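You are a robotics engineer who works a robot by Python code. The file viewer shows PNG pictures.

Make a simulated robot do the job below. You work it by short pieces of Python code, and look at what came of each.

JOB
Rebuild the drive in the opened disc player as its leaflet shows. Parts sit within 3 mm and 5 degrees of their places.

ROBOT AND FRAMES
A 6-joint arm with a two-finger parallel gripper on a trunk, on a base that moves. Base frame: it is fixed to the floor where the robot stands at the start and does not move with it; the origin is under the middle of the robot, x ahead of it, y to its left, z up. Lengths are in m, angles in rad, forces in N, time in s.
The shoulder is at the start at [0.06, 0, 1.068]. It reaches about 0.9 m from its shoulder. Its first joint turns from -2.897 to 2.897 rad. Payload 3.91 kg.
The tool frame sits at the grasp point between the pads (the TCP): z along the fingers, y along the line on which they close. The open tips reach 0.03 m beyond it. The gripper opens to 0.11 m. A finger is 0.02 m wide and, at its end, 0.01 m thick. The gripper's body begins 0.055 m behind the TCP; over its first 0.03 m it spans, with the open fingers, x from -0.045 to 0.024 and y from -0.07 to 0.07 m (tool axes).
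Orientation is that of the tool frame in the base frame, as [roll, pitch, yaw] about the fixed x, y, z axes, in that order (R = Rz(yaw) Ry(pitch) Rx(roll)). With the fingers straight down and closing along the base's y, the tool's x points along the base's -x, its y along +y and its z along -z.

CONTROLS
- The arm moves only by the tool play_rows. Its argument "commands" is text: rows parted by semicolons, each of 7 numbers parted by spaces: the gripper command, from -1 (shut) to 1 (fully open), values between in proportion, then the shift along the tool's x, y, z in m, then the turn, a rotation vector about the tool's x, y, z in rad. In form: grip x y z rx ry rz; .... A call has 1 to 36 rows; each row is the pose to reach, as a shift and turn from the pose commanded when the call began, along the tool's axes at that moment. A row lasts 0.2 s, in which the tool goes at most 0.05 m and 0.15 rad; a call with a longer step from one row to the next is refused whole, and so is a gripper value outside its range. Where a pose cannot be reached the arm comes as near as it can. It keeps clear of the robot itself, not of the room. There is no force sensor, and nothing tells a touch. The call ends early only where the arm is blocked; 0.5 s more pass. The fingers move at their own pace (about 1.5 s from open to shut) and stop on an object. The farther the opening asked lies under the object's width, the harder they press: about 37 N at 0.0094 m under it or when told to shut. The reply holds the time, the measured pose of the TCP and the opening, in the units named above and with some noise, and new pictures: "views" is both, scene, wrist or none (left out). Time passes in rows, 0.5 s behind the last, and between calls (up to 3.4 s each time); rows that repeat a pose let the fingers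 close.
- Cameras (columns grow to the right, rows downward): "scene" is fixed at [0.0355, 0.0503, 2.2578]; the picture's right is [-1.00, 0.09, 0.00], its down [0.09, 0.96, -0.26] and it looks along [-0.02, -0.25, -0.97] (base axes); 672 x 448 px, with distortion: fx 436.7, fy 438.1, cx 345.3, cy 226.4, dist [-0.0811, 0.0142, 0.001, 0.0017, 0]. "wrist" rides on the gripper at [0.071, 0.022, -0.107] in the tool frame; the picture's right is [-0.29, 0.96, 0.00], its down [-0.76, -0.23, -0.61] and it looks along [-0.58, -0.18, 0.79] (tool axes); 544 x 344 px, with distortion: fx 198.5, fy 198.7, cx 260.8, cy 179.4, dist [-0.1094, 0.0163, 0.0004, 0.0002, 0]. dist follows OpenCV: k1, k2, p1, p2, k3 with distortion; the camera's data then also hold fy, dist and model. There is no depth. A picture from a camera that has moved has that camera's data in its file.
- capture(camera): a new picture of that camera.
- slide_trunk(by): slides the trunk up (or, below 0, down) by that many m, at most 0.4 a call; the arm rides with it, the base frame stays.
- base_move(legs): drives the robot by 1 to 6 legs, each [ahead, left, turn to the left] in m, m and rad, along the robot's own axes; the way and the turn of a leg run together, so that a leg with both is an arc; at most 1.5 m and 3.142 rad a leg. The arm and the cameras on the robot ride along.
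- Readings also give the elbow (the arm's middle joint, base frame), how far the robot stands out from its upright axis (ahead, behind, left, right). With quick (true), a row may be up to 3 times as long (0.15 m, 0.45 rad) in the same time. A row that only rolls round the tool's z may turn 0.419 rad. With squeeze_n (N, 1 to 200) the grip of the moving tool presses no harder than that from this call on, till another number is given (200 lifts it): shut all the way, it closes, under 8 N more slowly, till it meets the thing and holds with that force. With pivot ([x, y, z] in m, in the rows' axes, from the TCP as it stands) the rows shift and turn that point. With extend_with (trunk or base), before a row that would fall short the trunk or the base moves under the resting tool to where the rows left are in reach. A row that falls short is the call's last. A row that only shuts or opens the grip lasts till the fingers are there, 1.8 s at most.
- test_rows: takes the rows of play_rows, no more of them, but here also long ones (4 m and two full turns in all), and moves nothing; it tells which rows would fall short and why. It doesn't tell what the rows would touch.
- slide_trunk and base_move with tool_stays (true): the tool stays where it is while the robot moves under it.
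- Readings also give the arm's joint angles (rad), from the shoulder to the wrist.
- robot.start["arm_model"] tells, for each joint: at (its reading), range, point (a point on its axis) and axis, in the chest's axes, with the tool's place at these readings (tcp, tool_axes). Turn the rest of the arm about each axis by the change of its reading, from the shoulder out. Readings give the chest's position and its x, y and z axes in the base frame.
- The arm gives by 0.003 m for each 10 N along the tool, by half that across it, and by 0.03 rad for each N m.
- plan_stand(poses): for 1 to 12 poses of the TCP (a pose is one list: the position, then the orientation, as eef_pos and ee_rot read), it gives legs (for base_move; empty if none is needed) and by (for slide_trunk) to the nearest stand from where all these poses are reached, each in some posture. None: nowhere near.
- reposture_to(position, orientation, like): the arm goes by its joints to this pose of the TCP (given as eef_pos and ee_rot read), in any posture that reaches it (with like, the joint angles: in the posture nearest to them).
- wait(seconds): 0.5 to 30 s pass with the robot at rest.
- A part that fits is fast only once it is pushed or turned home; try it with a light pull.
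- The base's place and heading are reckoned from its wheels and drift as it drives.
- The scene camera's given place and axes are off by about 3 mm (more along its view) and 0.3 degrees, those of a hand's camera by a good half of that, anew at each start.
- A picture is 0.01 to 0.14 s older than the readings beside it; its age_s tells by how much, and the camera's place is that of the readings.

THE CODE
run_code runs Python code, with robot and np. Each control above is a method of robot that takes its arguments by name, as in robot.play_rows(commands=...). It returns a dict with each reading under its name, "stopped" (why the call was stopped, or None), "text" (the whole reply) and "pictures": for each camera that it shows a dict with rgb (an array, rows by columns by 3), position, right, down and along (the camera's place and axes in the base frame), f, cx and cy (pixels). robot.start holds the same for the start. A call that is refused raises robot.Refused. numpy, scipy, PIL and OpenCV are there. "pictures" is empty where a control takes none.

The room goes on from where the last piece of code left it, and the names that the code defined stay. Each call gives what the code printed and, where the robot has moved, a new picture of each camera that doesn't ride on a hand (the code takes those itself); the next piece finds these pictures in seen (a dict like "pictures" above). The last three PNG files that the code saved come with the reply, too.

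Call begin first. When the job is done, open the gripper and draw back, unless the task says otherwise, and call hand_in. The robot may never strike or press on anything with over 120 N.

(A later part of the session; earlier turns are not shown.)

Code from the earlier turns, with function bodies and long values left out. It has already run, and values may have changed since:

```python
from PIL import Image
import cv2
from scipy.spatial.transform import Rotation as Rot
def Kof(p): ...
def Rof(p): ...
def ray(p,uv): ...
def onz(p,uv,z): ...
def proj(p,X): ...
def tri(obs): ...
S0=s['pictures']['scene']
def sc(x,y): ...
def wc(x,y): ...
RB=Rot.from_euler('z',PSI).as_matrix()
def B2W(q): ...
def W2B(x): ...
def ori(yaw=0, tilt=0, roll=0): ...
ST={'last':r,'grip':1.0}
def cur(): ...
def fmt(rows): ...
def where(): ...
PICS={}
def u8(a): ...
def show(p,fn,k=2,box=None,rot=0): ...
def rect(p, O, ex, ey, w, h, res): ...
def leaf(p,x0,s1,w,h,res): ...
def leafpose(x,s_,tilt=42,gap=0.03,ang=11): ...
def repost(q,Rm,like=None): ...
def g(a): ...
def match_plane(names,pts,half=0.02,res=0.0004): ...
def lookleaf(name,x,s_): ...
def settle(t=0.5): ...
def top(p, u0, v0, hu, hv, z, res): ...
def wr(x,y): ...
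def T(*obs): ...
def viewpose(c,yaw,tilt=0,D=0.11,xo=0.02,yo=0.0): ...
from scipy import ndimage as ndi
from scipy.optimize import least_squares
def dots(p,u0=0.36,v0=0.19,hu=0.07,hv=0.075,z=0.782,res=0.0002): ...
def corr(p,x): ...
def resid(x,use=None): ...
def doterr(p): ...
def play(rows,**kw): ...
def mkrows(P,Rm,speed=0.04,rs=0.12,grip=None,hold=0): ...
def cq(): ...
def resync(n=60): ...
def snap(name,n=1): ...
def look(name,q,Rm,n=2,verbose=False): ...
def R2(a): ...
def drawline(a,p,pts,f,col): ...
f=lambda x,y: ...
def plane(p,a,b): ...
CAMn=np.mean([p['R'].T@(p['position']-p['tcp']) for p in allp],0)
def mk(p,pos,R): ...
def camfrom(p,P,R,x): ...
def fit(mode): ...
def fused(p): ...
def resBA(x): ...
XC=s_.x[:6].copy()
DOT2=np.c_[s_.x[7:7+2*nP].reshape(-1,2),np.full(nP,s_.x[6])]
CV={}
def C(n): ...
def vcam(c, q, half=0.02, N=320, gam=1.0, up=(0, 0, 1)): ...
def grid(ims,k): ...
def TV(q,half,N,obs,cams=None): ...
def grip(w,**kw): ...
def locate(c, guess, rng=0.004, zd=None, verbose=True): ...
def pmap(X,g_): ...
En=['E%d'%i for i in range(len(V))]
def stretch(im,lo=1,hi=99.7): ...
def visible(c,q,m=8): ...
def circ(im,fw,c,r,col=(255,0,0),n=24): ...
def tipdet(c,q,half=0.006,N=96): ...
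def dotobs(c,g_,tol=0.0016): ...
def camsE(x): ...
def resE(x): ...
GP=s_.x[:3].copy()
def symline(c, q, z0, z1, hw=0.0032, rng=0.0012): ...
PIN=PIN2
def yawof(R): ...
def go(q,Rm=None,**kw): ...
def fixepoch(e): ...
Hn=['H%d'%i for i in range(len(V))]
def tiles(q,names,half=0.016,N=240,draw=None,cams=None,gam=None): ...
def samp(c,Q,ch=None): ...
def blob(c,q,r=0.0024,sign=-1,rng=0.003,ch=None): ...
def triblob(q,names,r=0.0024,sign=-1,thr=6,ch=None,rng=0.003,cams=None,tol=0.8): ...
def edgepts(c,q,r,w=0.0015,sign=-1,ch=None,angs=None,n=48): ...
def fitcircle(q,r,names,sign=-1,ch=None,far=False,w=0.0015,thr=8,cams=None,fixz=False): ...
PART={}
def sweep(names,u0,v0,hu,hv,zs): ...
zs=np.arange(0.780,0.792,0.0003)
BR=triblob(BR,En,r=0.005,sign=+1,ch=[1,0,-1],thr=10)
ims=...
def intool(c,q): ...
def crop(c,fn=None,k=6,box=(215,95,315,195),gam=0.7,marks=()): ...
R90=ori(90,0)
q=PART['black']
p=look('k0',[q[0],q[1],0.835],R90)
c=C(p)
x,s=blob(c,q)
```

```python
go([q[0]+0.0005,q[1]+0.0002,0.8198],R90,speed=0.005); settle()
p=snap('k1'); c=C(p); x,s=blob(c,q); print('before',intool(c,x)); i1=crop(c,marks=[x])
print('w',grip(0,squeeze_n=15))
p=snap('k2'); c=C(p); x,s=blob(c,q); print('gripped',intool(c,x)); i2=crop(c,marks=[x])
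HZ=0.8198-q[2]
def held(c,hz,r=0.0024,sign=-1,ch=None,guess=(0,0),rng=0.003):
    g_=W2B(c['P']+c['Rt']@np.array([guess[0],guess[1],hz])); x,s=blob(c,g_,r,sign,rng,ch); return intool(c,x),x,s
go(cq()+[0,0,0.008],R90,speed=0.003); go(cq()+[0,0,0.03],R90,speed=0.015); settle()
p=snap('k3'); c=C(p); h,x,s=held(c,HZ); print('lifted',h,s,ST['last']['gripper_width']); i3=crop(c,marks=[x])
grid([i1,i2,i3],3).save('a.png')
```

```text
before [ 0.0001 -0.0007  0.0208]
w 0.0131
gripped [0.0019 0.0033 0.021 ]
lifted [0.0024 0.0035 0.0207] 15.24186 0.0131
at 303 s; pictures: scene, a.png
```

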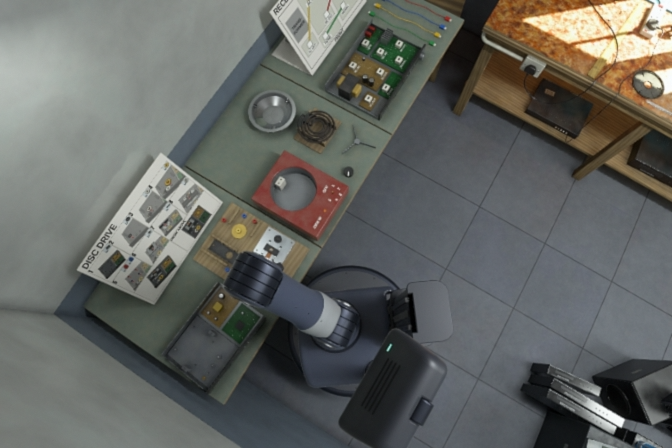

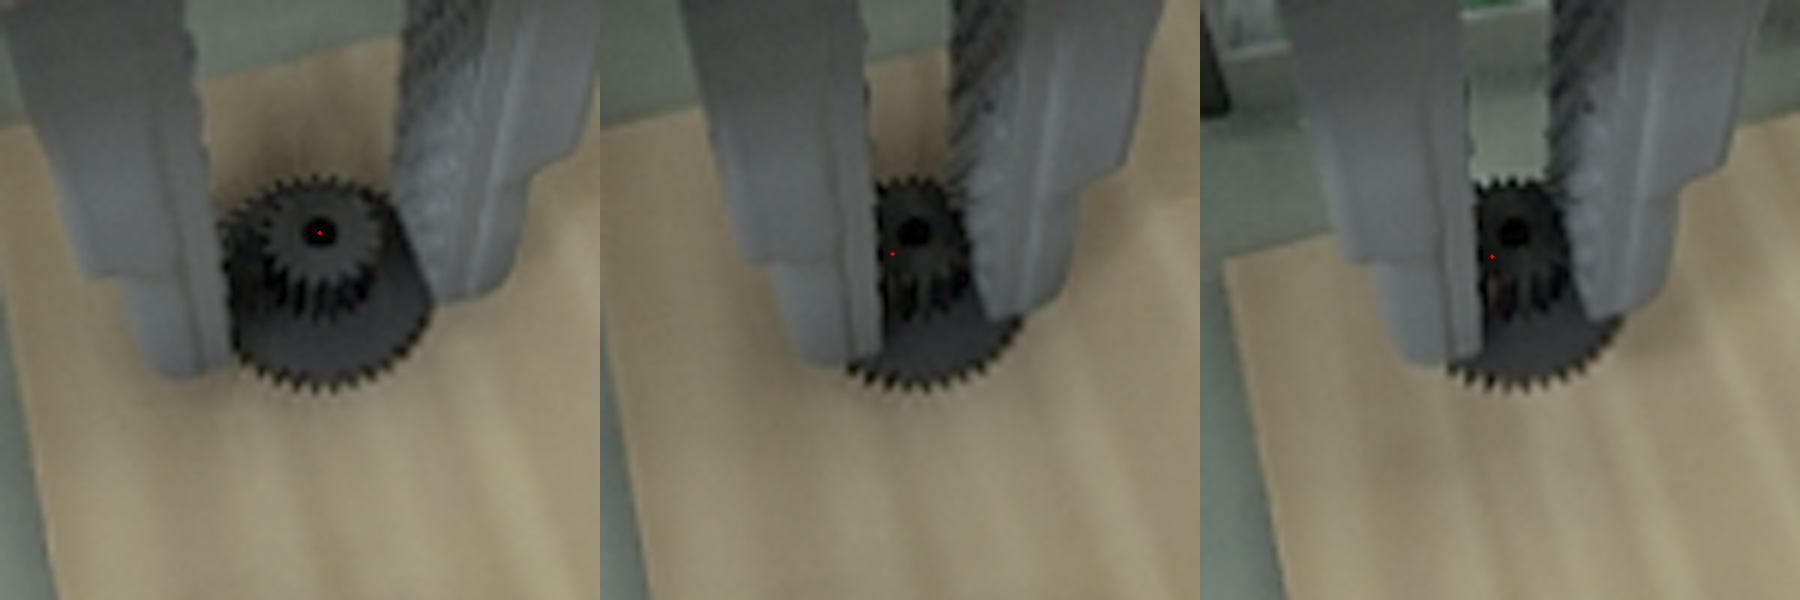

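```python
PINH={'g1':[0.3247,0.3757,0.8083],'g2':[0.3225,0.3485,0.8129],'g3':[0.3197,0.3142,0.8171],'FL':[0.3727,0.3767,0.8163],'FR':[0.3653,0.2877,0.8164],'RR':[0.4468,0.2811,0.8161],'RL':[0.4541,0.3704,0.8162]}
FEAT={k:dict(q=np.array(v),kind='tip') for k,v in PINH.items()}
FEAT['brass']=dict(q=BR,kind='blob',r=0.005,sign=1,ch=[1,0,-1],thr=10)
def occluded(c,q,extra=0.0,hr=0.0,hz=0.03):
    # is bench point q hidden by fingers, body or a held disc?
    o=c['Rt'].T@(c['position']-c['P']); x=intool(c,q); w=c['w']/2; m=0.004+extra
    for t in np.linspace(0,1,200):
        y=o+(x-o)*t
        if abs(y[0])<0.01+m and w-m<abs(y[1])<w+0.016+m and -0.06<y[2]<0.03+m: return True
        if -0.045<y[0]<0.024+m and abs(y[1])<0.075 and -0.1<y[2]<-0.053: return True
        if hr and np.hypot(y[0],y[1])<hr+m and hz-0.015<y[2]<hz+0.003: return True
    return False
def loc(p,hr=0,hz=0.035,skip=(),usedots=True,verbose=True,sp=0.001,occ=None):
    c=C(p); P0,R0_=c['P'],c['Rt']; obs=[]
    for k,f in FEAT.items():
        q=f['q']
        if k in skip or not visible(c,q) or occluded(c,q,f.get('r',0),hr,hz) or (occ and occ(c,q)): continue
        if f['kind']=='tip': uv=tipdet(c,q)
        else:
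            x,s=blob(c,q,f['r'],f['sign'],f.get('rng',0.0025),f['ch']); uv=proj(c,B2W(x))[0] if s>f['thr'] else None
        if uv is not None: obs.append((k,q,uv,0.3))
    if usedots:
        ii,uv=dotobs(c,GP); Q=pmap(DOT2,GP); obs+=[('d',Q[i],u,0.3) for i,u in zip(ii,uv)]
    Q=np.array([o[1] for o in obs])@RB.T; UV=np.array([o[2] for o in obs]); S=np.array([o[3] for o in obs])[:,None]
    cam=lambda x:camfrom(p,P0+x[:3],Rot.from_rotvec(x[3:]).as_matrix()@R0_,XC)
    f=lambda x:np.r_[((proj(cam(x),Q)-UV)/S).ravel(),x[:3]/[sp,sp,0.0003],x[3:]/[0.0008,0.0008,0.0012]]
    s_=least_squares(f,np.zeros(6),x_scale=1e-3,loss='soft_l1',f_scale=1.5); x=s_.x
    c=cam(x); c['P']=P0+x[:3]; c['Rt']=Rot.from_rotvec(x[3:]).as_matrix()@R0_
    e=np.linalg.norm(proj(c,Q)-UV,axis=1)
    if verbose: print('loc shift mm',(W2B(x[:3])*1e3).round(2),{o[0]:round(float(a),1) for o,a in zip(obs,e) if o[0]!='d'},'dots',sum(o[0]=='d' for o in obs))
    c['nobs']=len(obs); c['err']=e
    return c
h,x,s=held(C('k3'),HZ,rng=0.0012); print(h,s); HB=h
go([cq()[0],cq()[1],0.90],R90)
go([0.325,0.25,0.90],R90)
t=PIN['g1']
p=look('k4',[t[0],t[1],0.885],R90); c=loc(p,0.016); where()
h,x,s=held(c,HZ,rng=0.0012); print(h,s)
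crop(c,'a.png',k=4,box=(130,10,400,200),marks=[x]+[f['q'] for f in FEAT.values()])
```

```text
[-0.0017  0.0017  0.0207] 9.08451
loc shift mm [-0.19  0.46  0.3 ] {'g2': 0.4, 'g3': 0.2, 'FL': 0.1, 'FR': 0.4, 'RR': 0.3, 'RL': 0.2} dots 0
tcp [0.3246 0.3775 0.8858] zax [ 0.0004 -0.005  -1.    ] yaw 89.89 w 0.0131 j [-0.262, 0.752, 0.0, 1.62, -0.003, 0.771, -0.674] t 307.7
[-0.0017  0.0017  0.0207] 10.388817
at 308 s; pictures: scene, a.png
```

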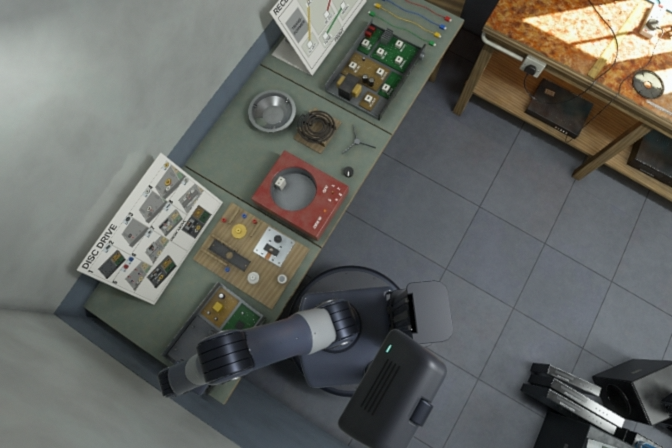

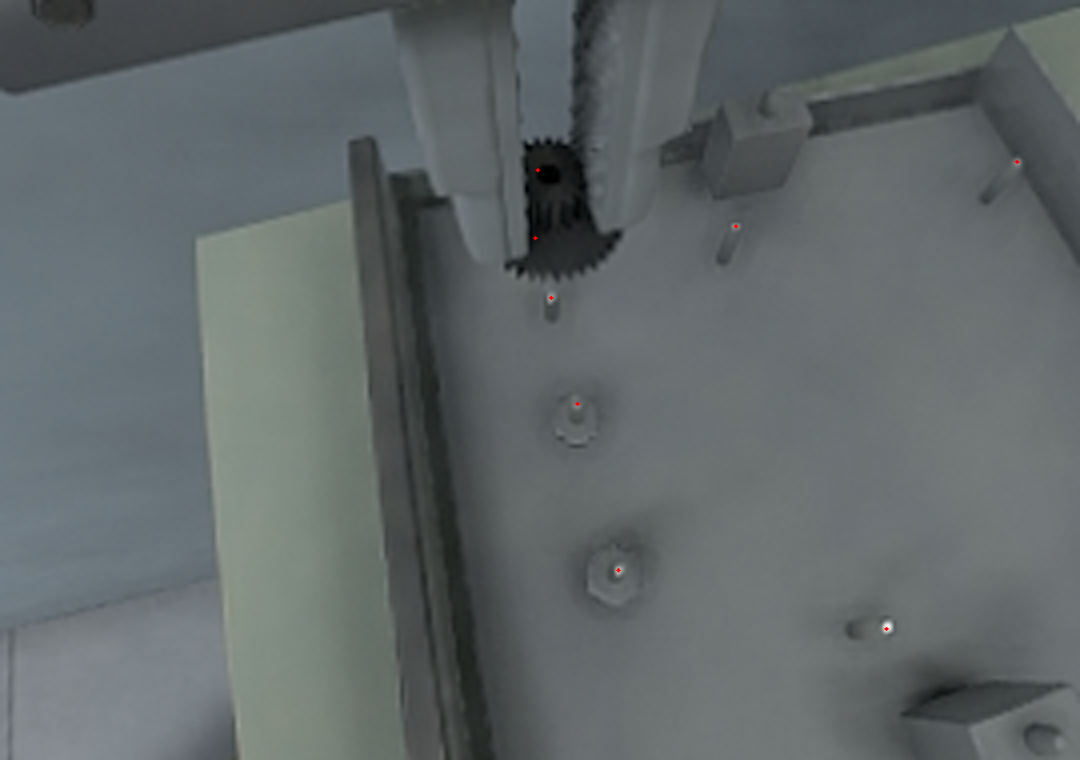

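```python
def darkcent(c,q,r=0.0025,ch=None):
    res=0.0001; t=np.arange(-60,61)*res; U,Vv=np.meshgrid(t,t,indexing='ij')
    im=samp(c,np.stack([q[0]+U,q[1]+Vv,0*U+q[2]],-1),ch); x=np.zeros(2)
    for it in range(8):
        rr=np.hypot(U-x[0],Vv-x[1]); lev=np.median(im[(rr>r*1.25)&(rr<r*1.6)]); lo=np.percentile(im[rr<r],20)
        w=np.clip((0.7*lev+0.3*lo-im)/max(0.4*(lev-lo),1e-3),0,1)*(rr<r*1.35); x=np.array([(w*U).sum(),(w*Vv).sum()])/w.sum()
    return np.array([q[0]+x[0],q[1]+x[1],q[2]]),lev-lo,np.sqrt(w.sum()/np.pi)*res
def held(c,hz,r=0.0025,ch=None,guess=(0,0)):
    g_=W2B(c['P']+c['Rt']@np.array([guess[0],guess[1],hz])); x,s,rad=darkcent(c,g_,r,ch); return intool(c,x),x,(round(float(s),1),round(rad,4))
for n in ['k1','k2','k3','k4']: print(n,held(C(n),HZ)[::2])
def axis_err(c,h,target,depth):
    # where the held part's axis is, 'depth' below the bore's top, against the target (bench frame)
    b=W2B(c['P']+c['Rt']@(np.array(h)+[0,0,depth])); return np.array(target[:2])-b[:2],b[2]
HB=np.mean([held(C(n),HZ)[0] for n in ['k3','k4']],0)
e,zb=axis_err(c,HB,t,0.014); print(e,zb)
go(cq()+[*e,0]+np.array([0,0,0.812-zb]),R90,speed=0.012); settle()
p=snap('k5',2); c=loc(p,0.016); e,zb=axis_err(c,HB,t,0.014); print('err mm',e*1e3,zb,held(c,HZ)[::2]); where()
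crop(c,'a.png',k=4,box=(130,10,400,200),marks=[f['q'] for f in FEAT.values()])
```

```text
k1 (array([ 0.    , -0.0007,  0.0207]), (24.6, np.float32(0.0023)))
k2 (array([-0.    , -0.0001,  0.0207]), (9.6, np.float32(0.0022)))
k3 (array([ 0.    , -0.0001,  0.0207]), (10.2, np.float32(0.0022)))
k4 (array([-0.0002,  0.    ,  0.0207]), (11.7, np.float32(0.0023)))
[ 0.0003 -0.0008] 0.8505930095718147
loc shift mm [-0.74  0.3   0.24] {'g2': 0.3, 'g3': 0.0, 'FL': 0.1, 'FR': 0.4, 'RR': 0.1, 'RL': 0.6} dots 0
err mm [0.2862 0.5049] 0.8120353986541907 (array([-0.0004,  0.0001,  0.0207]), (9.7, np.float32(0.002)))
tcp [0.3258 0.3748 0.847 ] zax [ 0.0006 -0.005  -1.    ] yaw 89.78 w 0.0131 j [-0.26, 0.838, 0.0, 1.625, -0.005, 0.681, -0.675] t 309.4
at 309 s; pictures: scene, a.png
```

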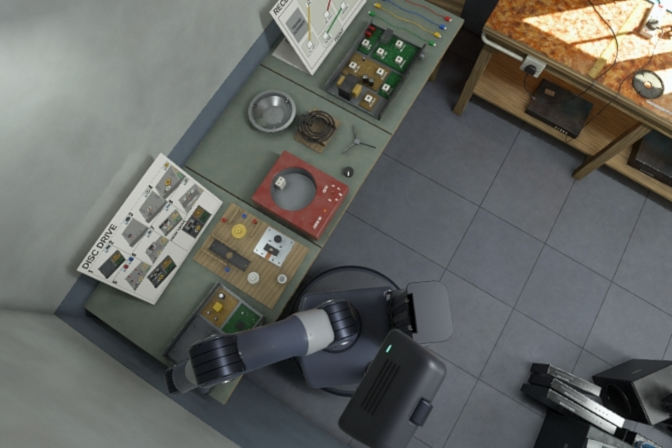

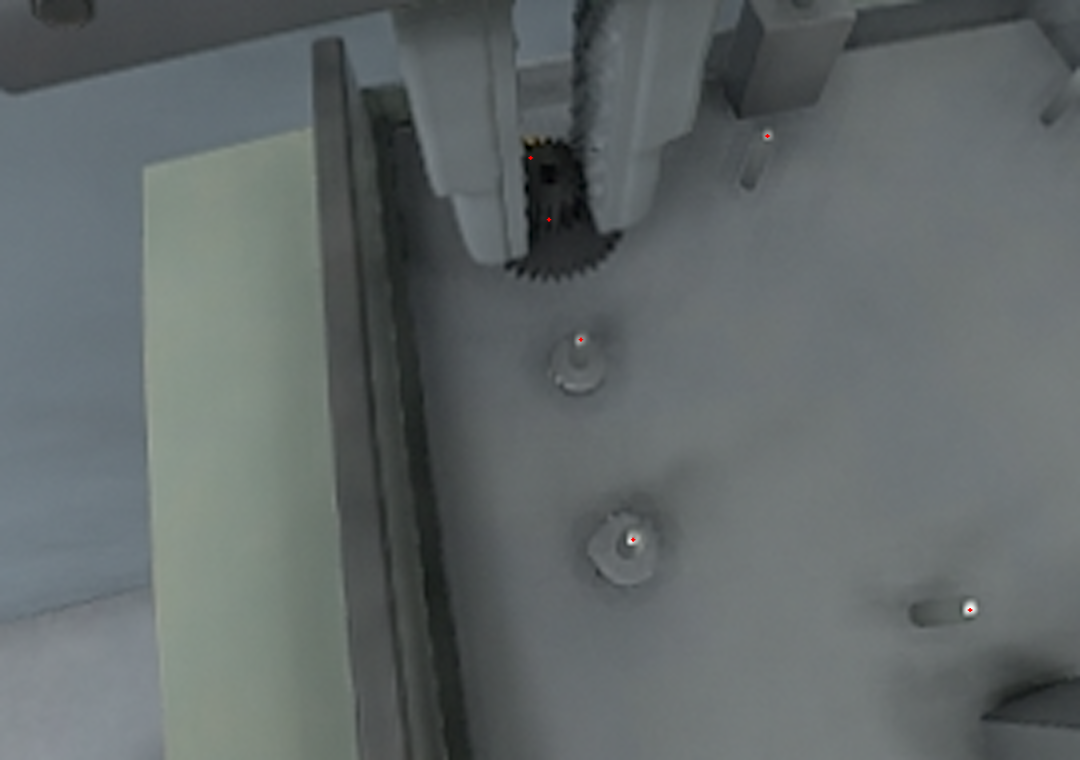

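```python
def step(name,dz,e=(0,0),Rm=None,speed=0.002):
    go(cq()+[e[0],e[1],dz],Rm,speed=speed,log=False); settle(); p=snap(name,2)
    zr=np.mean([p['tcp'][2],(p['position']-p['R']@CAMn)[2]])
    print(name,'cmd z %.4f read-cmd mm %.1f w %.4f'%(cq()[2],(zr-cq()[2])*1e3,p['w']),end=' | '); return p
ims=[]
p=step('k6',-0.0025,e*0.8); c=loc(p,0.016); e,zb=axis_err(c,HB,t,0.014); print('   err mm',e*1e3,zb,held(c,HZ)[::2]); ims.append(crop(c))
p=step('k7',-0.005,e*0.6); c=loc(p,0.016); e,zb=axis_err(c,HB,t,0.014); print('   err mm',e*1e3,zb,held(c,HZ)[::2]); ims.append(crop(c))
grid(ims,2).save('a.png')
```

```text
k6 cmd z 0.8439 read-cmd mm -0.3 w 0.0131 | loc shift mm [-0.9   0.06  0.08] {'g2': 0.4, 'g3': 0.0, 'FL': 0.3, 'FR': 0.3, 'RR': 0.1, 'RL': 0.3} dots 0
   err mm [0.4834 0.2166] 0.8091847347331996 (array([-0.0004,  0.0002,  0.0207]), (7.0, np.float32(0.0021)))
k7 cmd z 0.8389 read-cmd mm -0.8 w 0.0131 | loc shift mm [-0.63  0.18  0.13] {'g2': 0.6, 'g3': 0.1, 'FL': 0.5, 'FR': 0.3, 'RR': 0.1, 'RL': 0.5} dots 0
   err mm [-0.2414 -0.1701] 0.8041002769490435 (array([-0.0003,  0.0003,  0.0207]), (8.0, np.float32(0.0021)))
at 312 s; pictures: scene, a.png
```

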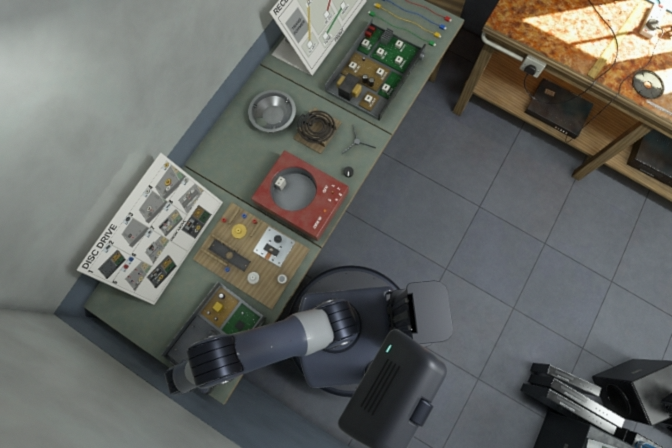

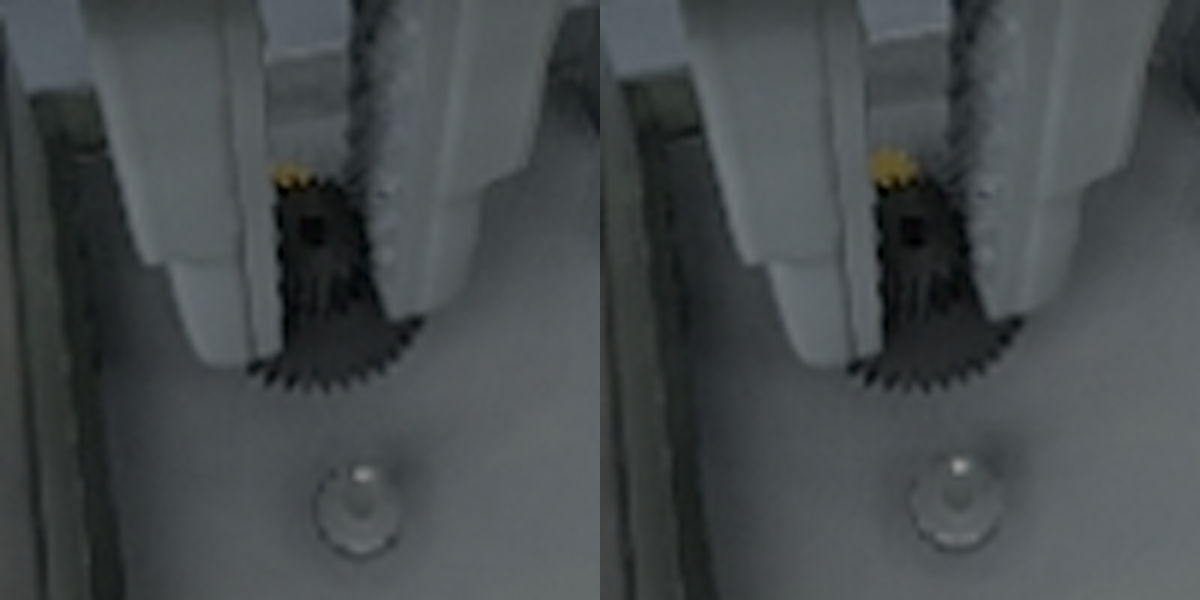

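```python
ims=[]
p=step('k8',-0.006); c=loc(p,0.016); e,zb=axis_err(c,HB,t,0.014); print('   err mm',e*1e3,zb,held(c,HZ)[::2]); ims.append(crop(c))
p=step('k9',-0.0035,speed=0.0012); c=loc(p,0.016); e,zb=axis_err(c,HB,t,0.014); print('   err mm',e*1e3,zb,held(c,HZ)[::2]); ims.append(crop(c))
print(grip(0.022)); p=snap('k10',2); ims.append(crop(C(p)))
go(cq()+[0,0,0.015],speed=0.005); p=look('k11',cq()+[0,0.0,0.02],R90); c=loc(p,skip=['g1','brass']); CV['k11']=c
p=look('k12',cq()+[0.0,-0.035,0.0],ori(60,0)); CV['k12']=loc(p,skip=['g1','brass'])
def drawgear(q,zs,rw):
    def dr(im,fw):
        circ(im,fw,[q[0],q[1],zs+0.003],rw); circ(im,fw,[q[0],q[1],zs+0.014],0.0025)
    return dr
grid(ims,3).save('a.png')
grid(tiles([t[0],t[1],0.803],['k11','k12'],0.028,500,draw=drawgear(t,0.796,0.0152),gam=0.6),2).save('b.png')
```

```text
k8 cmd z 0.8329 read-cmd mm -0.6 w 0.0131 | loc shift mm [-0.65  0.13  0.41] {'g2': 0.6, 'g3': 0.2, 'FL': 0.1, 'FR': 0.4, 'RR': 0.2, 'RL': 0.3} dots 0
   err mm [-0.1157  0.2571] 0.7984429211879376 (array([-0.0004, -0.0002,  0.0207]), (8.8, np.float32(0.002)))
k9 cmd z 0.8294 read-cmd mm 0.0 w 0.0131 | loc shift mm [-0.45  0.01  1.03] {'g2': 0.1, 'g3': 0.1, 'FL': 0.4, 'FR': 0.4, 'RR': 0.1, 'RL': 0.3} dots 0
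   err mm [-0.088   0.1958] 0.7957856052613468 (array([-0.0017,  0.0016,  0.0207]), (6.3, np.float32(0.0019)))
0.0222
loc shift mm [-0.29  0.01  0.01] {'g2': 0.1, 'g3': 0.3, 'FL': 0.4, 'FR': 0.3, 'RR': 0.2, 'RL': 0.4} dots 0
loc shift mm [-0.06 -0.09  0.28] {'g3': 0.2, 'FR': 0.4, 'RR': 0.2} dots 14
at 321 s; pictures: scene, a.png, b.png
```

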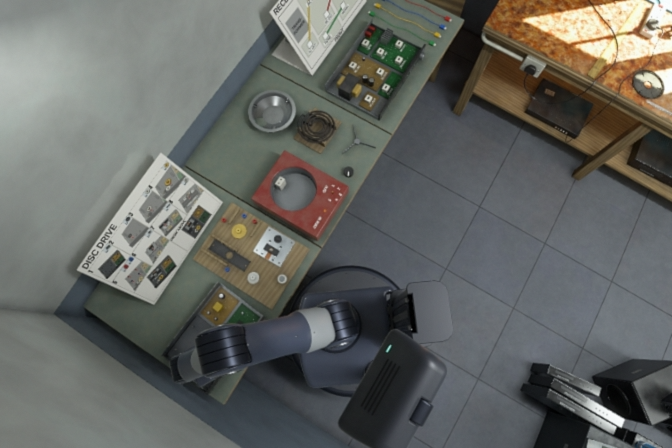

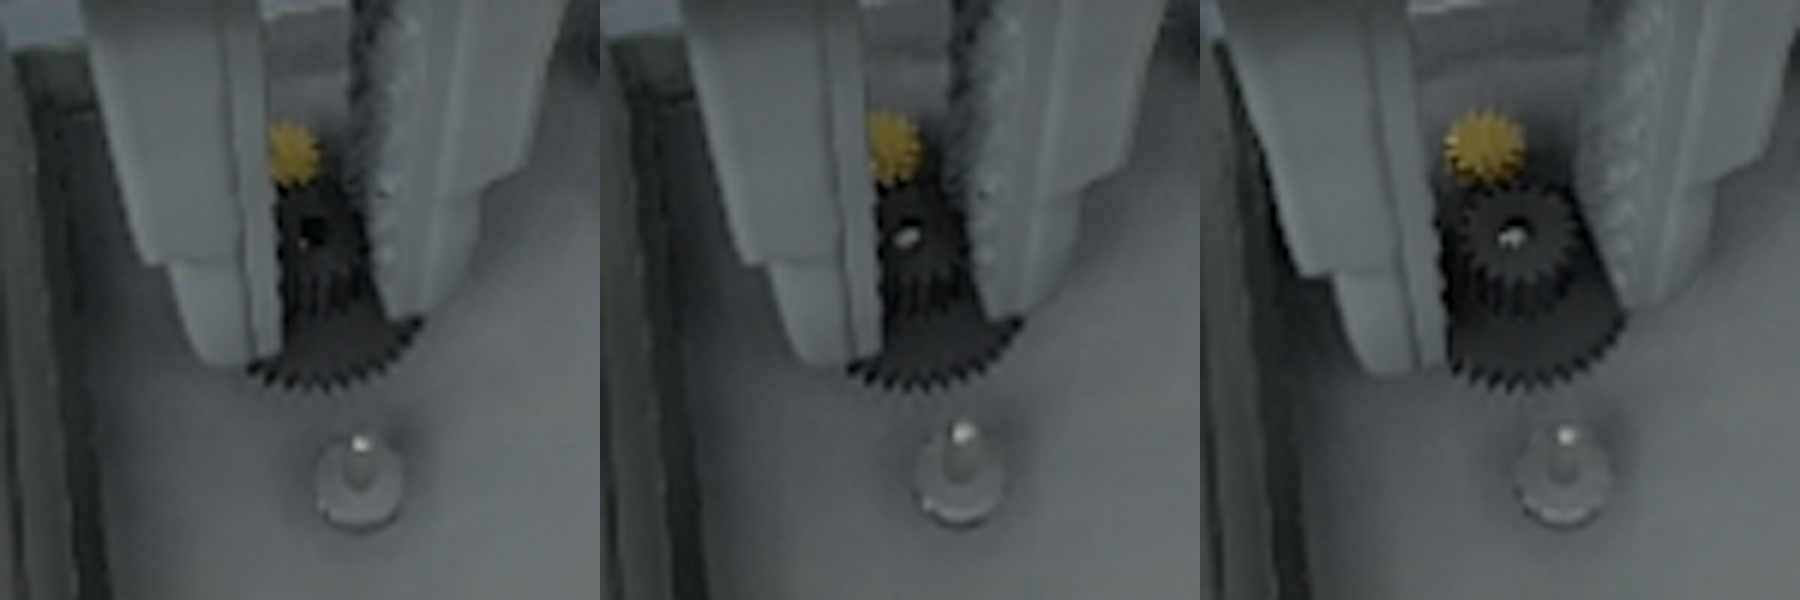

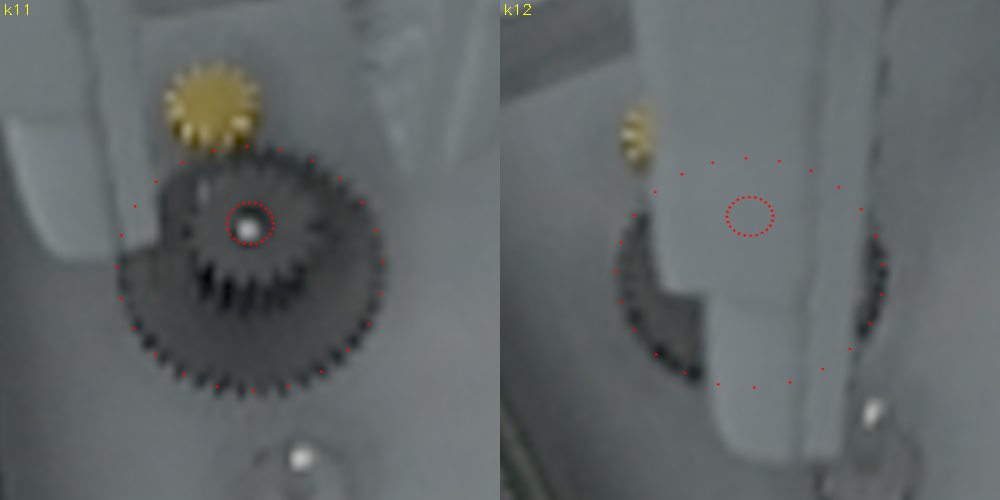

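```python
def pick(key,Rm,wopen,ztcp,ch=None,sq=15,zsafe=0.885,r=0.0025):
    q=PART[key]
    go([cq()[0],cq()[1],max(zsafe,cq()[2])],speed=0.03,log=False)
    go([q[0],q[1],zsafe],Rm); grip(wopen)
    p=look(key+'0',[q[0],q[1],q[2]+0.036],Rm); c=C(p)
    x,s=blob(c,q,r,ch=ch,rng=0.003); x,s2,rad=darkcent(c,x,r,ch); e,_=axis_err(c,[0,0,intool(c,x)[2]],x,0)
    print('hover: bore',x,'err mm',e*1e3,s,rad); assert np.linalg.norm(e)<0.003 and s>6
    go([*(cq()[:2]+e*0.8),ztcp],Rm,speed=0.005); settle(); hz=ztcp-q[2]
    c=C(snap(key+'1')); h,x,s=held(c,hz,r,ch); print('before',h,s); i1=crop(c,marks=[x])
    print('w',grip(0,squeeze_n=sq)); c=C(snap(key+'2')); h,x,s=held(c,hz,r,ch); print('gripped',h,s); i2=crop(c,marks=[x])
    go(cq()+[0,0,0.008],speed=0.003); go(cq()+[0,0,0.03],speed=0.015); settle()
    c=C(snap(key+'3',2)); h,x,s=held(c,hz,r,ch); print('lifted',h,s,ST['last']['gripper_width']); i3=crop(c,marks=[x])
    grid([i1,i2,i3],3).save('a.png'); return h
def hover(key,h,t,Rm,H,hr,skip,ch=None,zsafe=0.895):
    go([cq()[0],cq()[1],zsafe],speed=0.03,log=False)
    go([t[0],t[1],zsafe],Rm); zt=t[2]+0.012+H+h[2]
    p=look(key+'4',[t[0],t[1],zt],Rm); c=loc(p,hr,h[2]+H,skip); e,zb=axis_err(c,h,t,H); print('   err mm',e*1e3,zb,held(c,h[2],ch=ch)[::2])
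    assert np.linalg.norm(e)<0.003 and np.median(c['err'])<0.7
    p=step(key+'5',t[2]+0.002-zb,e*0.8,speed=0.004); c=loc(p,hr,h[2]+H,skip); e,zb=axis_err(c,h,t,H); print('   err mm',e*1e3,zb,held(c,h[2],ch=ch)[::2])
    crop(c,'b.png',k=4,box=(130,10,400,200),marks=[f['q'] for f in FEAT.values()])
    return e,zb
FEAT['g1']['q']=np.array(PINH['g1'])
HW=pick('white',R90,0.028,0.8198)
e,zb=hover('white',HW,PIN['g2'],R90,0.014,0.021,['g1'])
```

```text
hover: bore [0.3716 0.0436 0.799 ] err mm [-0.5892  0.4518] 35.548336 0.0022707842
before [ 0.0005 -0.      0.0208] (35.1, np.float32(0.0022))
w 0.0143
gripped [-0.0021  0.0044  0.0208] (8.3, np.float32(0.0019))
lifted [0.0008 0.0002 0.0208] (21.8, np.float32(0.0021)) 0.0143
loc shift mm [-0.47  0.46  0.36] {'g3': 0.2, 'FR': 0.2, 'RR': 0.4, 'RL': 0.3} dots 0
   err mm [0.7785 0.3765] 0.8250824204375168 (array([ 0.0005, -0.0002,  0.0208]), (35.2, np.float32(0.0024)))
white5 cmd z 0.8494 read-cmd mm 0.5 w 0.0143 | loc shift mm [-0.48  0.35  0.11] {'g3': 0.2, 'FR': 0.2, 'RR': 0.3} dots 0
   err mm [0.1753 0.2019] 0.8149236510724298 (array([ 0.0005, -0.0002,  0.0208]), (36.6, np.float32(0.0024)))
at 339 s; pictures: scene, a.png, b.png
```

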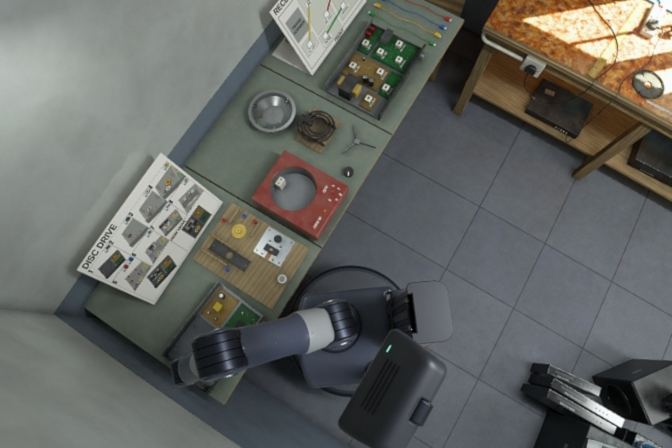

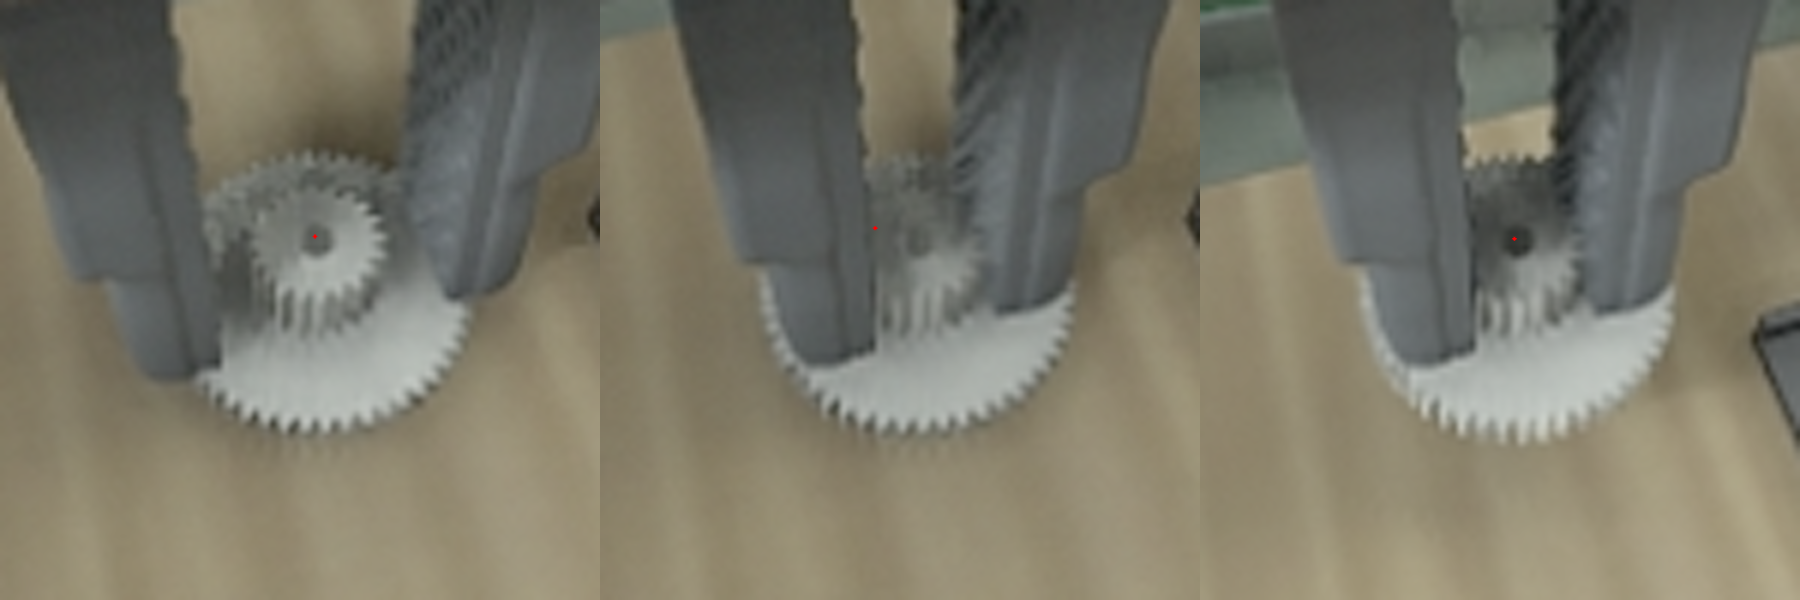

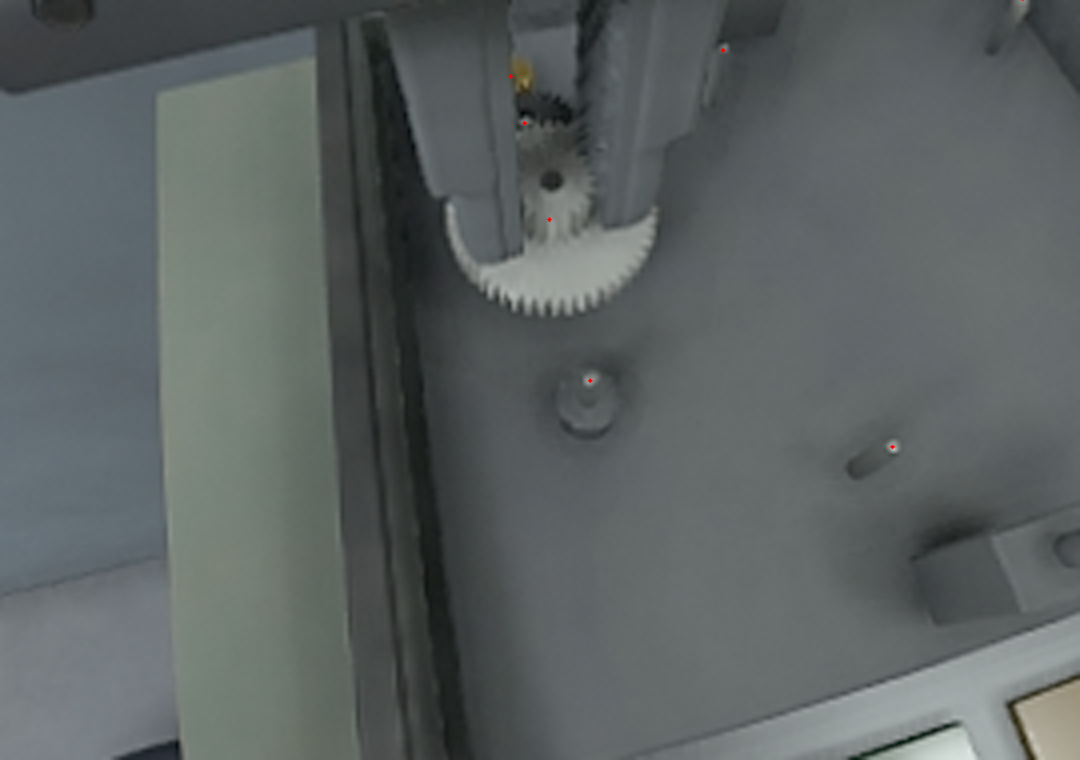

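```python
def insert(key,h,t,H,hr,skip,zseat,e,zb,ch=None,press=0.0008):
    ims=[]
    for i,zt in enumerate([t[2]-0.004,(t[2]-0.004+zseat)/2,zseat-press]):
        p=step(key+'%d'%(6+i),zt-zb,e*0.7 if i==0 else (0,0),speed=0.0016); c=loc(p,hr,h[2]+H,skip); e,zb2=axis_err(c,h,t,H); hh=held(c,h[2],ch=ch)
        print('   err mm',e*1e3,'zb %.4f'%zb2,hh[::2]); ims.append(crop(c)); 
        if i<2 and (zb2-zt>0.0012): print('STALL?'); grid(ims,3).save('a.png'); return False
        zb=zb2
    grid(ims,3).save('a.png'); return True
HW=np.array([0.0007,-0.0002,0.0208]); c=loc(PICS['white5'],0.021,0.035,['g1']); e,zb=axis_err(c,HW,PIN['g2'],0.014)
ok=insert('white',HW,PIN['g2'],0.014,0.021,['g1'],0.8003,e,zb)
```

```text
loc shift mm [-0.48  0.35  0.11] {'g3': 0.2, 'FR': 0.2, 'RR': 0.3} dots 0
white6 cmd z 0.8434 read-cmd mm -0.5 w 0.0143 | loc shift mm [-0.71  0.83  0.08] {'g3': 0.1, 'FR': 0.1, 'RR': 0.1} dots 0
   err mm [ 0.124  -0.7613] zb 0.8085 (array([ 0.0005, -0.0002,  0.0208]), (38.5, np.float32(0.0024)))
white7 cmd z 0.8395 read-cmd mm 0.1 w 0.0143 | loc shift mm [-0.39  0.82  0.21] {'g3': 0.2, 'FR': 0.2, 'RR': 0.3} dots 0
   err mm [-0.3676 -0.5004] zb 0.8049 (array([ 0.0005, -0.0002,  0.0208]), (38.0, np.float32(0.0024)))
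white8 cmd z 0.8341 read-cmd mm 1.0 w 0.0143 | loc shift mm [-0.5   0.53  0.03] {'g3': 0.1, 'FR': 0.3, 'RR': 0.2} dots 0
   err mm [-0.1789 -0.4172] zb 0.7996 (array([-0.0015, -0.    ,  0.0208]), (14.2, np.float32(0.002)))
at 343 s; pictures: scene, a.png
```

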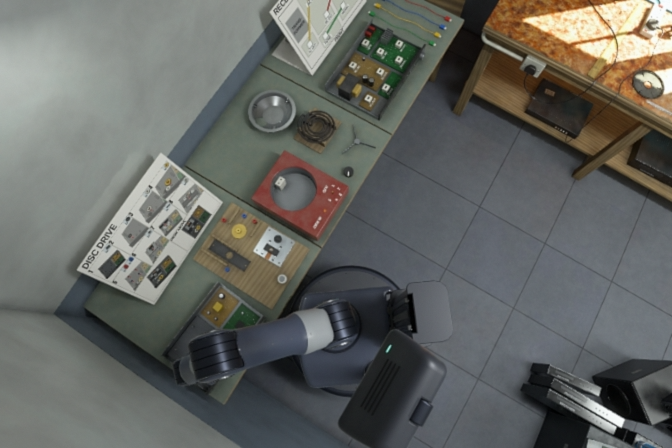

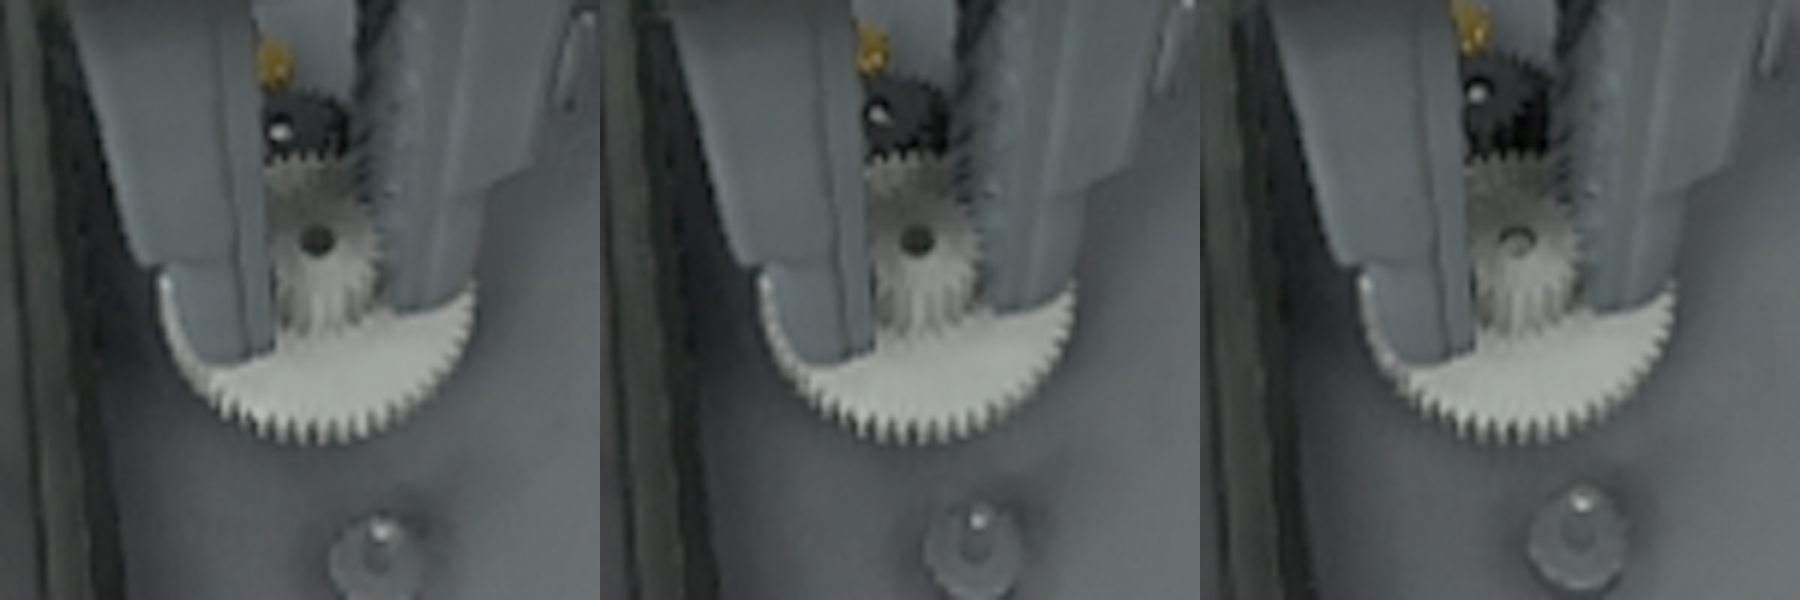

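```python
def release(key,w,skip,t,draw,half=0.03):
    print(grip(w)); go(cq()+[0,0,0.016],speed=0.004,log=False)
    go(cq()+[0,0,0.03],log=False); grip(0.07); p=look(key+'R',cq()); CV[key+'R']=loc(p,skip=skip)
    return tiles([t[0],t[1],t[2]-0.005],[key+'R'],half,600,draw=draw,gam=0.7)[0]
def look(name,q,Rm=None,n=2,verbose=False):
    r=go(q,Rm); settle()
    if verbose: where()
    return snap(name,n)
Image.fromarray(release('white',0.024,['g1','g2'],PIN['g2'],drawgear(PIN['g2'],0.8003,0.0203),0.04)).save('a.png')
for n in ['B0','B1','H2']: CV[n]=C(n)
def T2(*obs):
    X,e=tri([(CV[n],np.array(wr(x,y))) for n,x,y in obs]); return W2B(X),np.abs(e).max().round(2)
print(T2(('B1',803,341),('H2',800,252)))
X,e=tri([(CV['B0'],np.array(wr(945,534))),(S0,np.array(sc(1030,425)))]); print(W2B(X),e)
X,e=tri([(CV['B1'],np.array(wr(803,341))),(S0,np.array(sc(768,272)))]); print(W2B(X),e)
```

```text
0.0245
loc shift mm [-0.54  0.3   0.09] {'g3': 0.1, 'FR': 0.1, 'RR': 0.2, 'RL': 0.4, 'brass': 0.4} dots 0
(array([ 0.5227, -0.1914,  0.8322]), np.float64(1.69))
[ 0.2535 -0.1821  0.8426] [array([0.3253, 1.9697]), array([0.3013, 0.4499])]
[ 0.5167 -0.1807  0.8461] [array([0.4538, 0.8044]), array([0.2946, 0.1542])]
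at 349 s; pictures: scene, a.png
```

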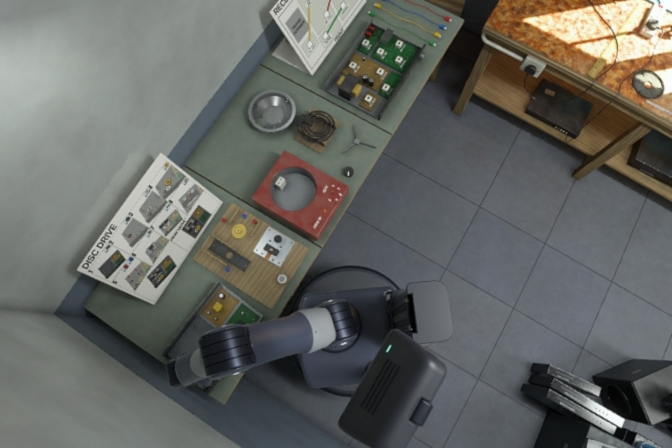

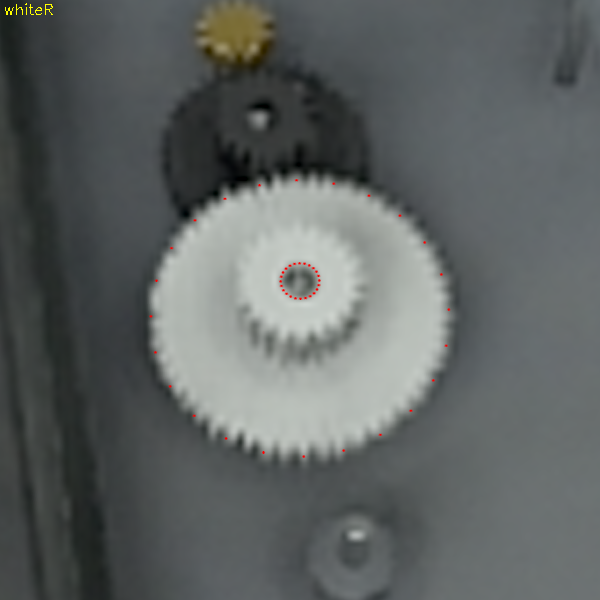

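```python
HY=pick('yellow',R90,0.029,0.8198)
e,zb=hover('yellow',HY,PIN['g3'],R90,0.014,0.027,['g1','g2'])
```

```text
hover: bore [ 0.5058 -0.0662  0.7987] err mm [-0.0653 -0.7149] 31.809565 0.0021488424
before [-0.0004 -0.0008  0.0211] (29.3, np.float32(0.0022))
w 0.0171
gripped [-0.      0.0007  0.0211] (16.4, np.float32(0.0022))
lifted [0.0001 0.0001 0.0211] (23.5, np.float32(0.0022)) 0.0171
loc shift mm [-0.46  0.8   0.28] {'FR': 0.3, 'RR': 0.0} dots 8
   err mm [ 0.5696 -1.1301] 0.829374853476951 (array([-0.0001, -0.0002,  0.0211]), (36.3, np.float32(0.0022)))
yellow5 cmd z 0.8538 read-cmd mm 0.6 w 0.0171 | loc shift mm [-0.51  0.66  0.05] {'FR': 0.3, 'RR': 0.2} dots 8
   err mm [-0.004   0.2095] 0.8189419571402287 (array([-0.    , -0.0002,  0.0211]), (39.7, np.float32(0.0022)))
at 370 s; pictures: scene, a.png, b.png
```

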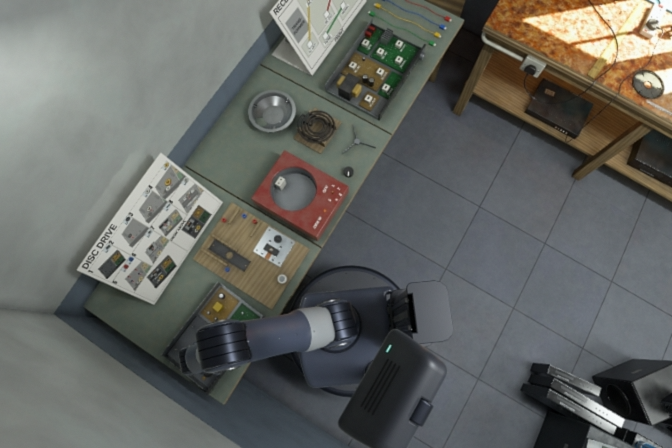

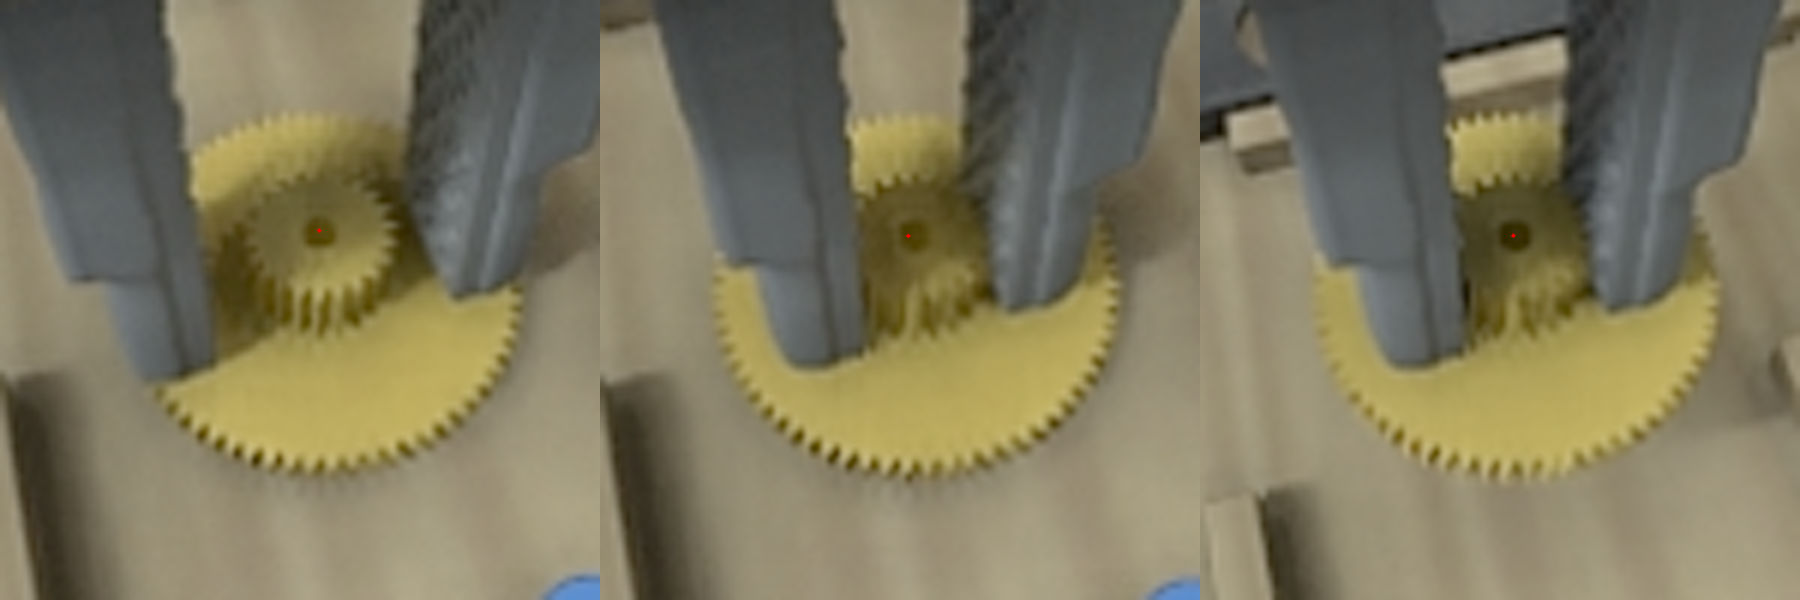

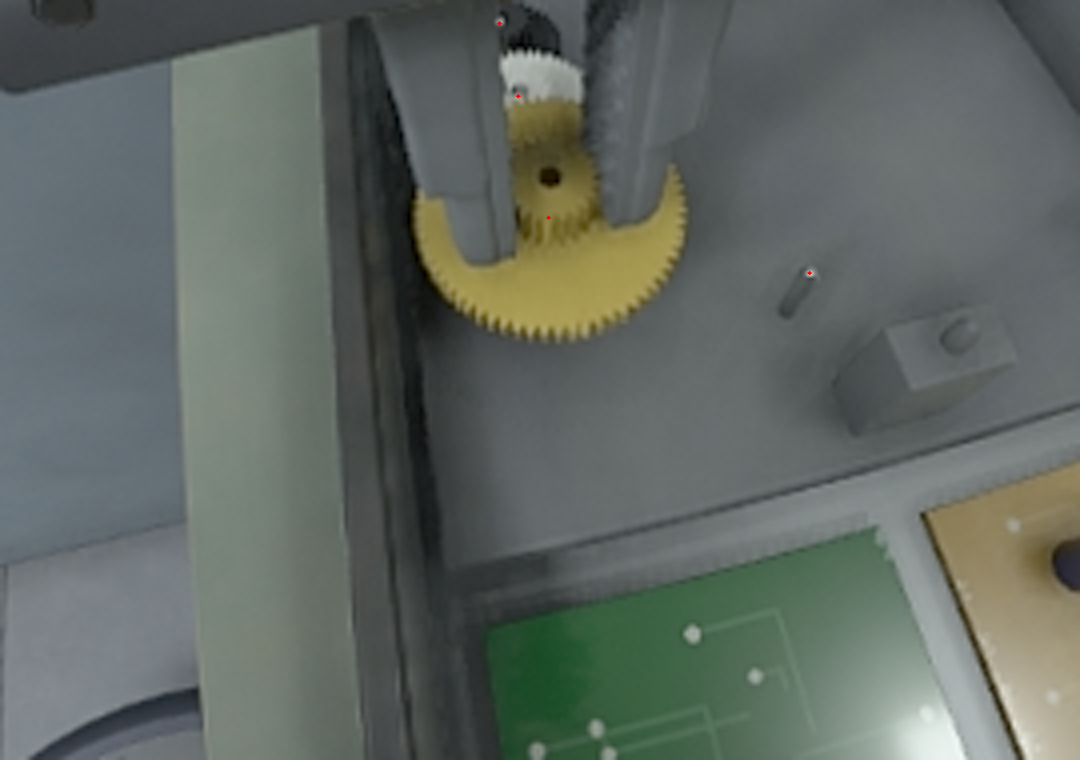

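```python
ok=insert('yellow',HY,PIN['g3'],0.014,0.027,['g1','g2'],0.8046,e*0.3,zb)
if ok: Image.fromarray(release('yellow',0.026,['g1','g2','g3'],PIN['g3'],drawgear(PIN['g3'],0.8046,0.026),0.05)).save('b.png')
```

```text
yellow6 cmd z 0.8479 read-cmd mm 0.1 w 0.0171 | loc shift mm [-0.47  0.79  0.24] {'FR': 0.4, 'RR': 0.2} dots 9
   err mm [-0.0401 -0.0057] zb 0.8131 (array([-0.0001, -0.0002,  0.0211]), (34.5, np.float32(0.0022)))
yellow7 cmd z 0.8436 read-cmd mm -0.8 w 0.0171 | loc shift mm [-0.7   0.86  0.04] {'FR': 0.1, 'RR': 0.2} dots 9
   err mm [ 0.3204 -0.1255] zb 0.8083 (array([-0.0001, -0.0002,  0.0211]), (31.4, np.float32(0.0022)))
yellow8 cmd z 0.8391 read-cmd mm 0.5 w 0.0171 | loc shift mm [-0.01  0.88  0.18] {'FR': 0.2, 'RR': 0.2} dots 9
   err mm [-0.2154 -0.1111] zb 0.8043 (array([-0.0006, -0.0005,  0.0211]), (29.2, np.float32(0.0017)))
0.0258
loc shift mm [-0.43  0.02 -0.11] {'FL': 0.3, 'FR': 0.0, 'RR': 0.2} dots 8
at 380 s; pictures: scene, a.png, b.png
```

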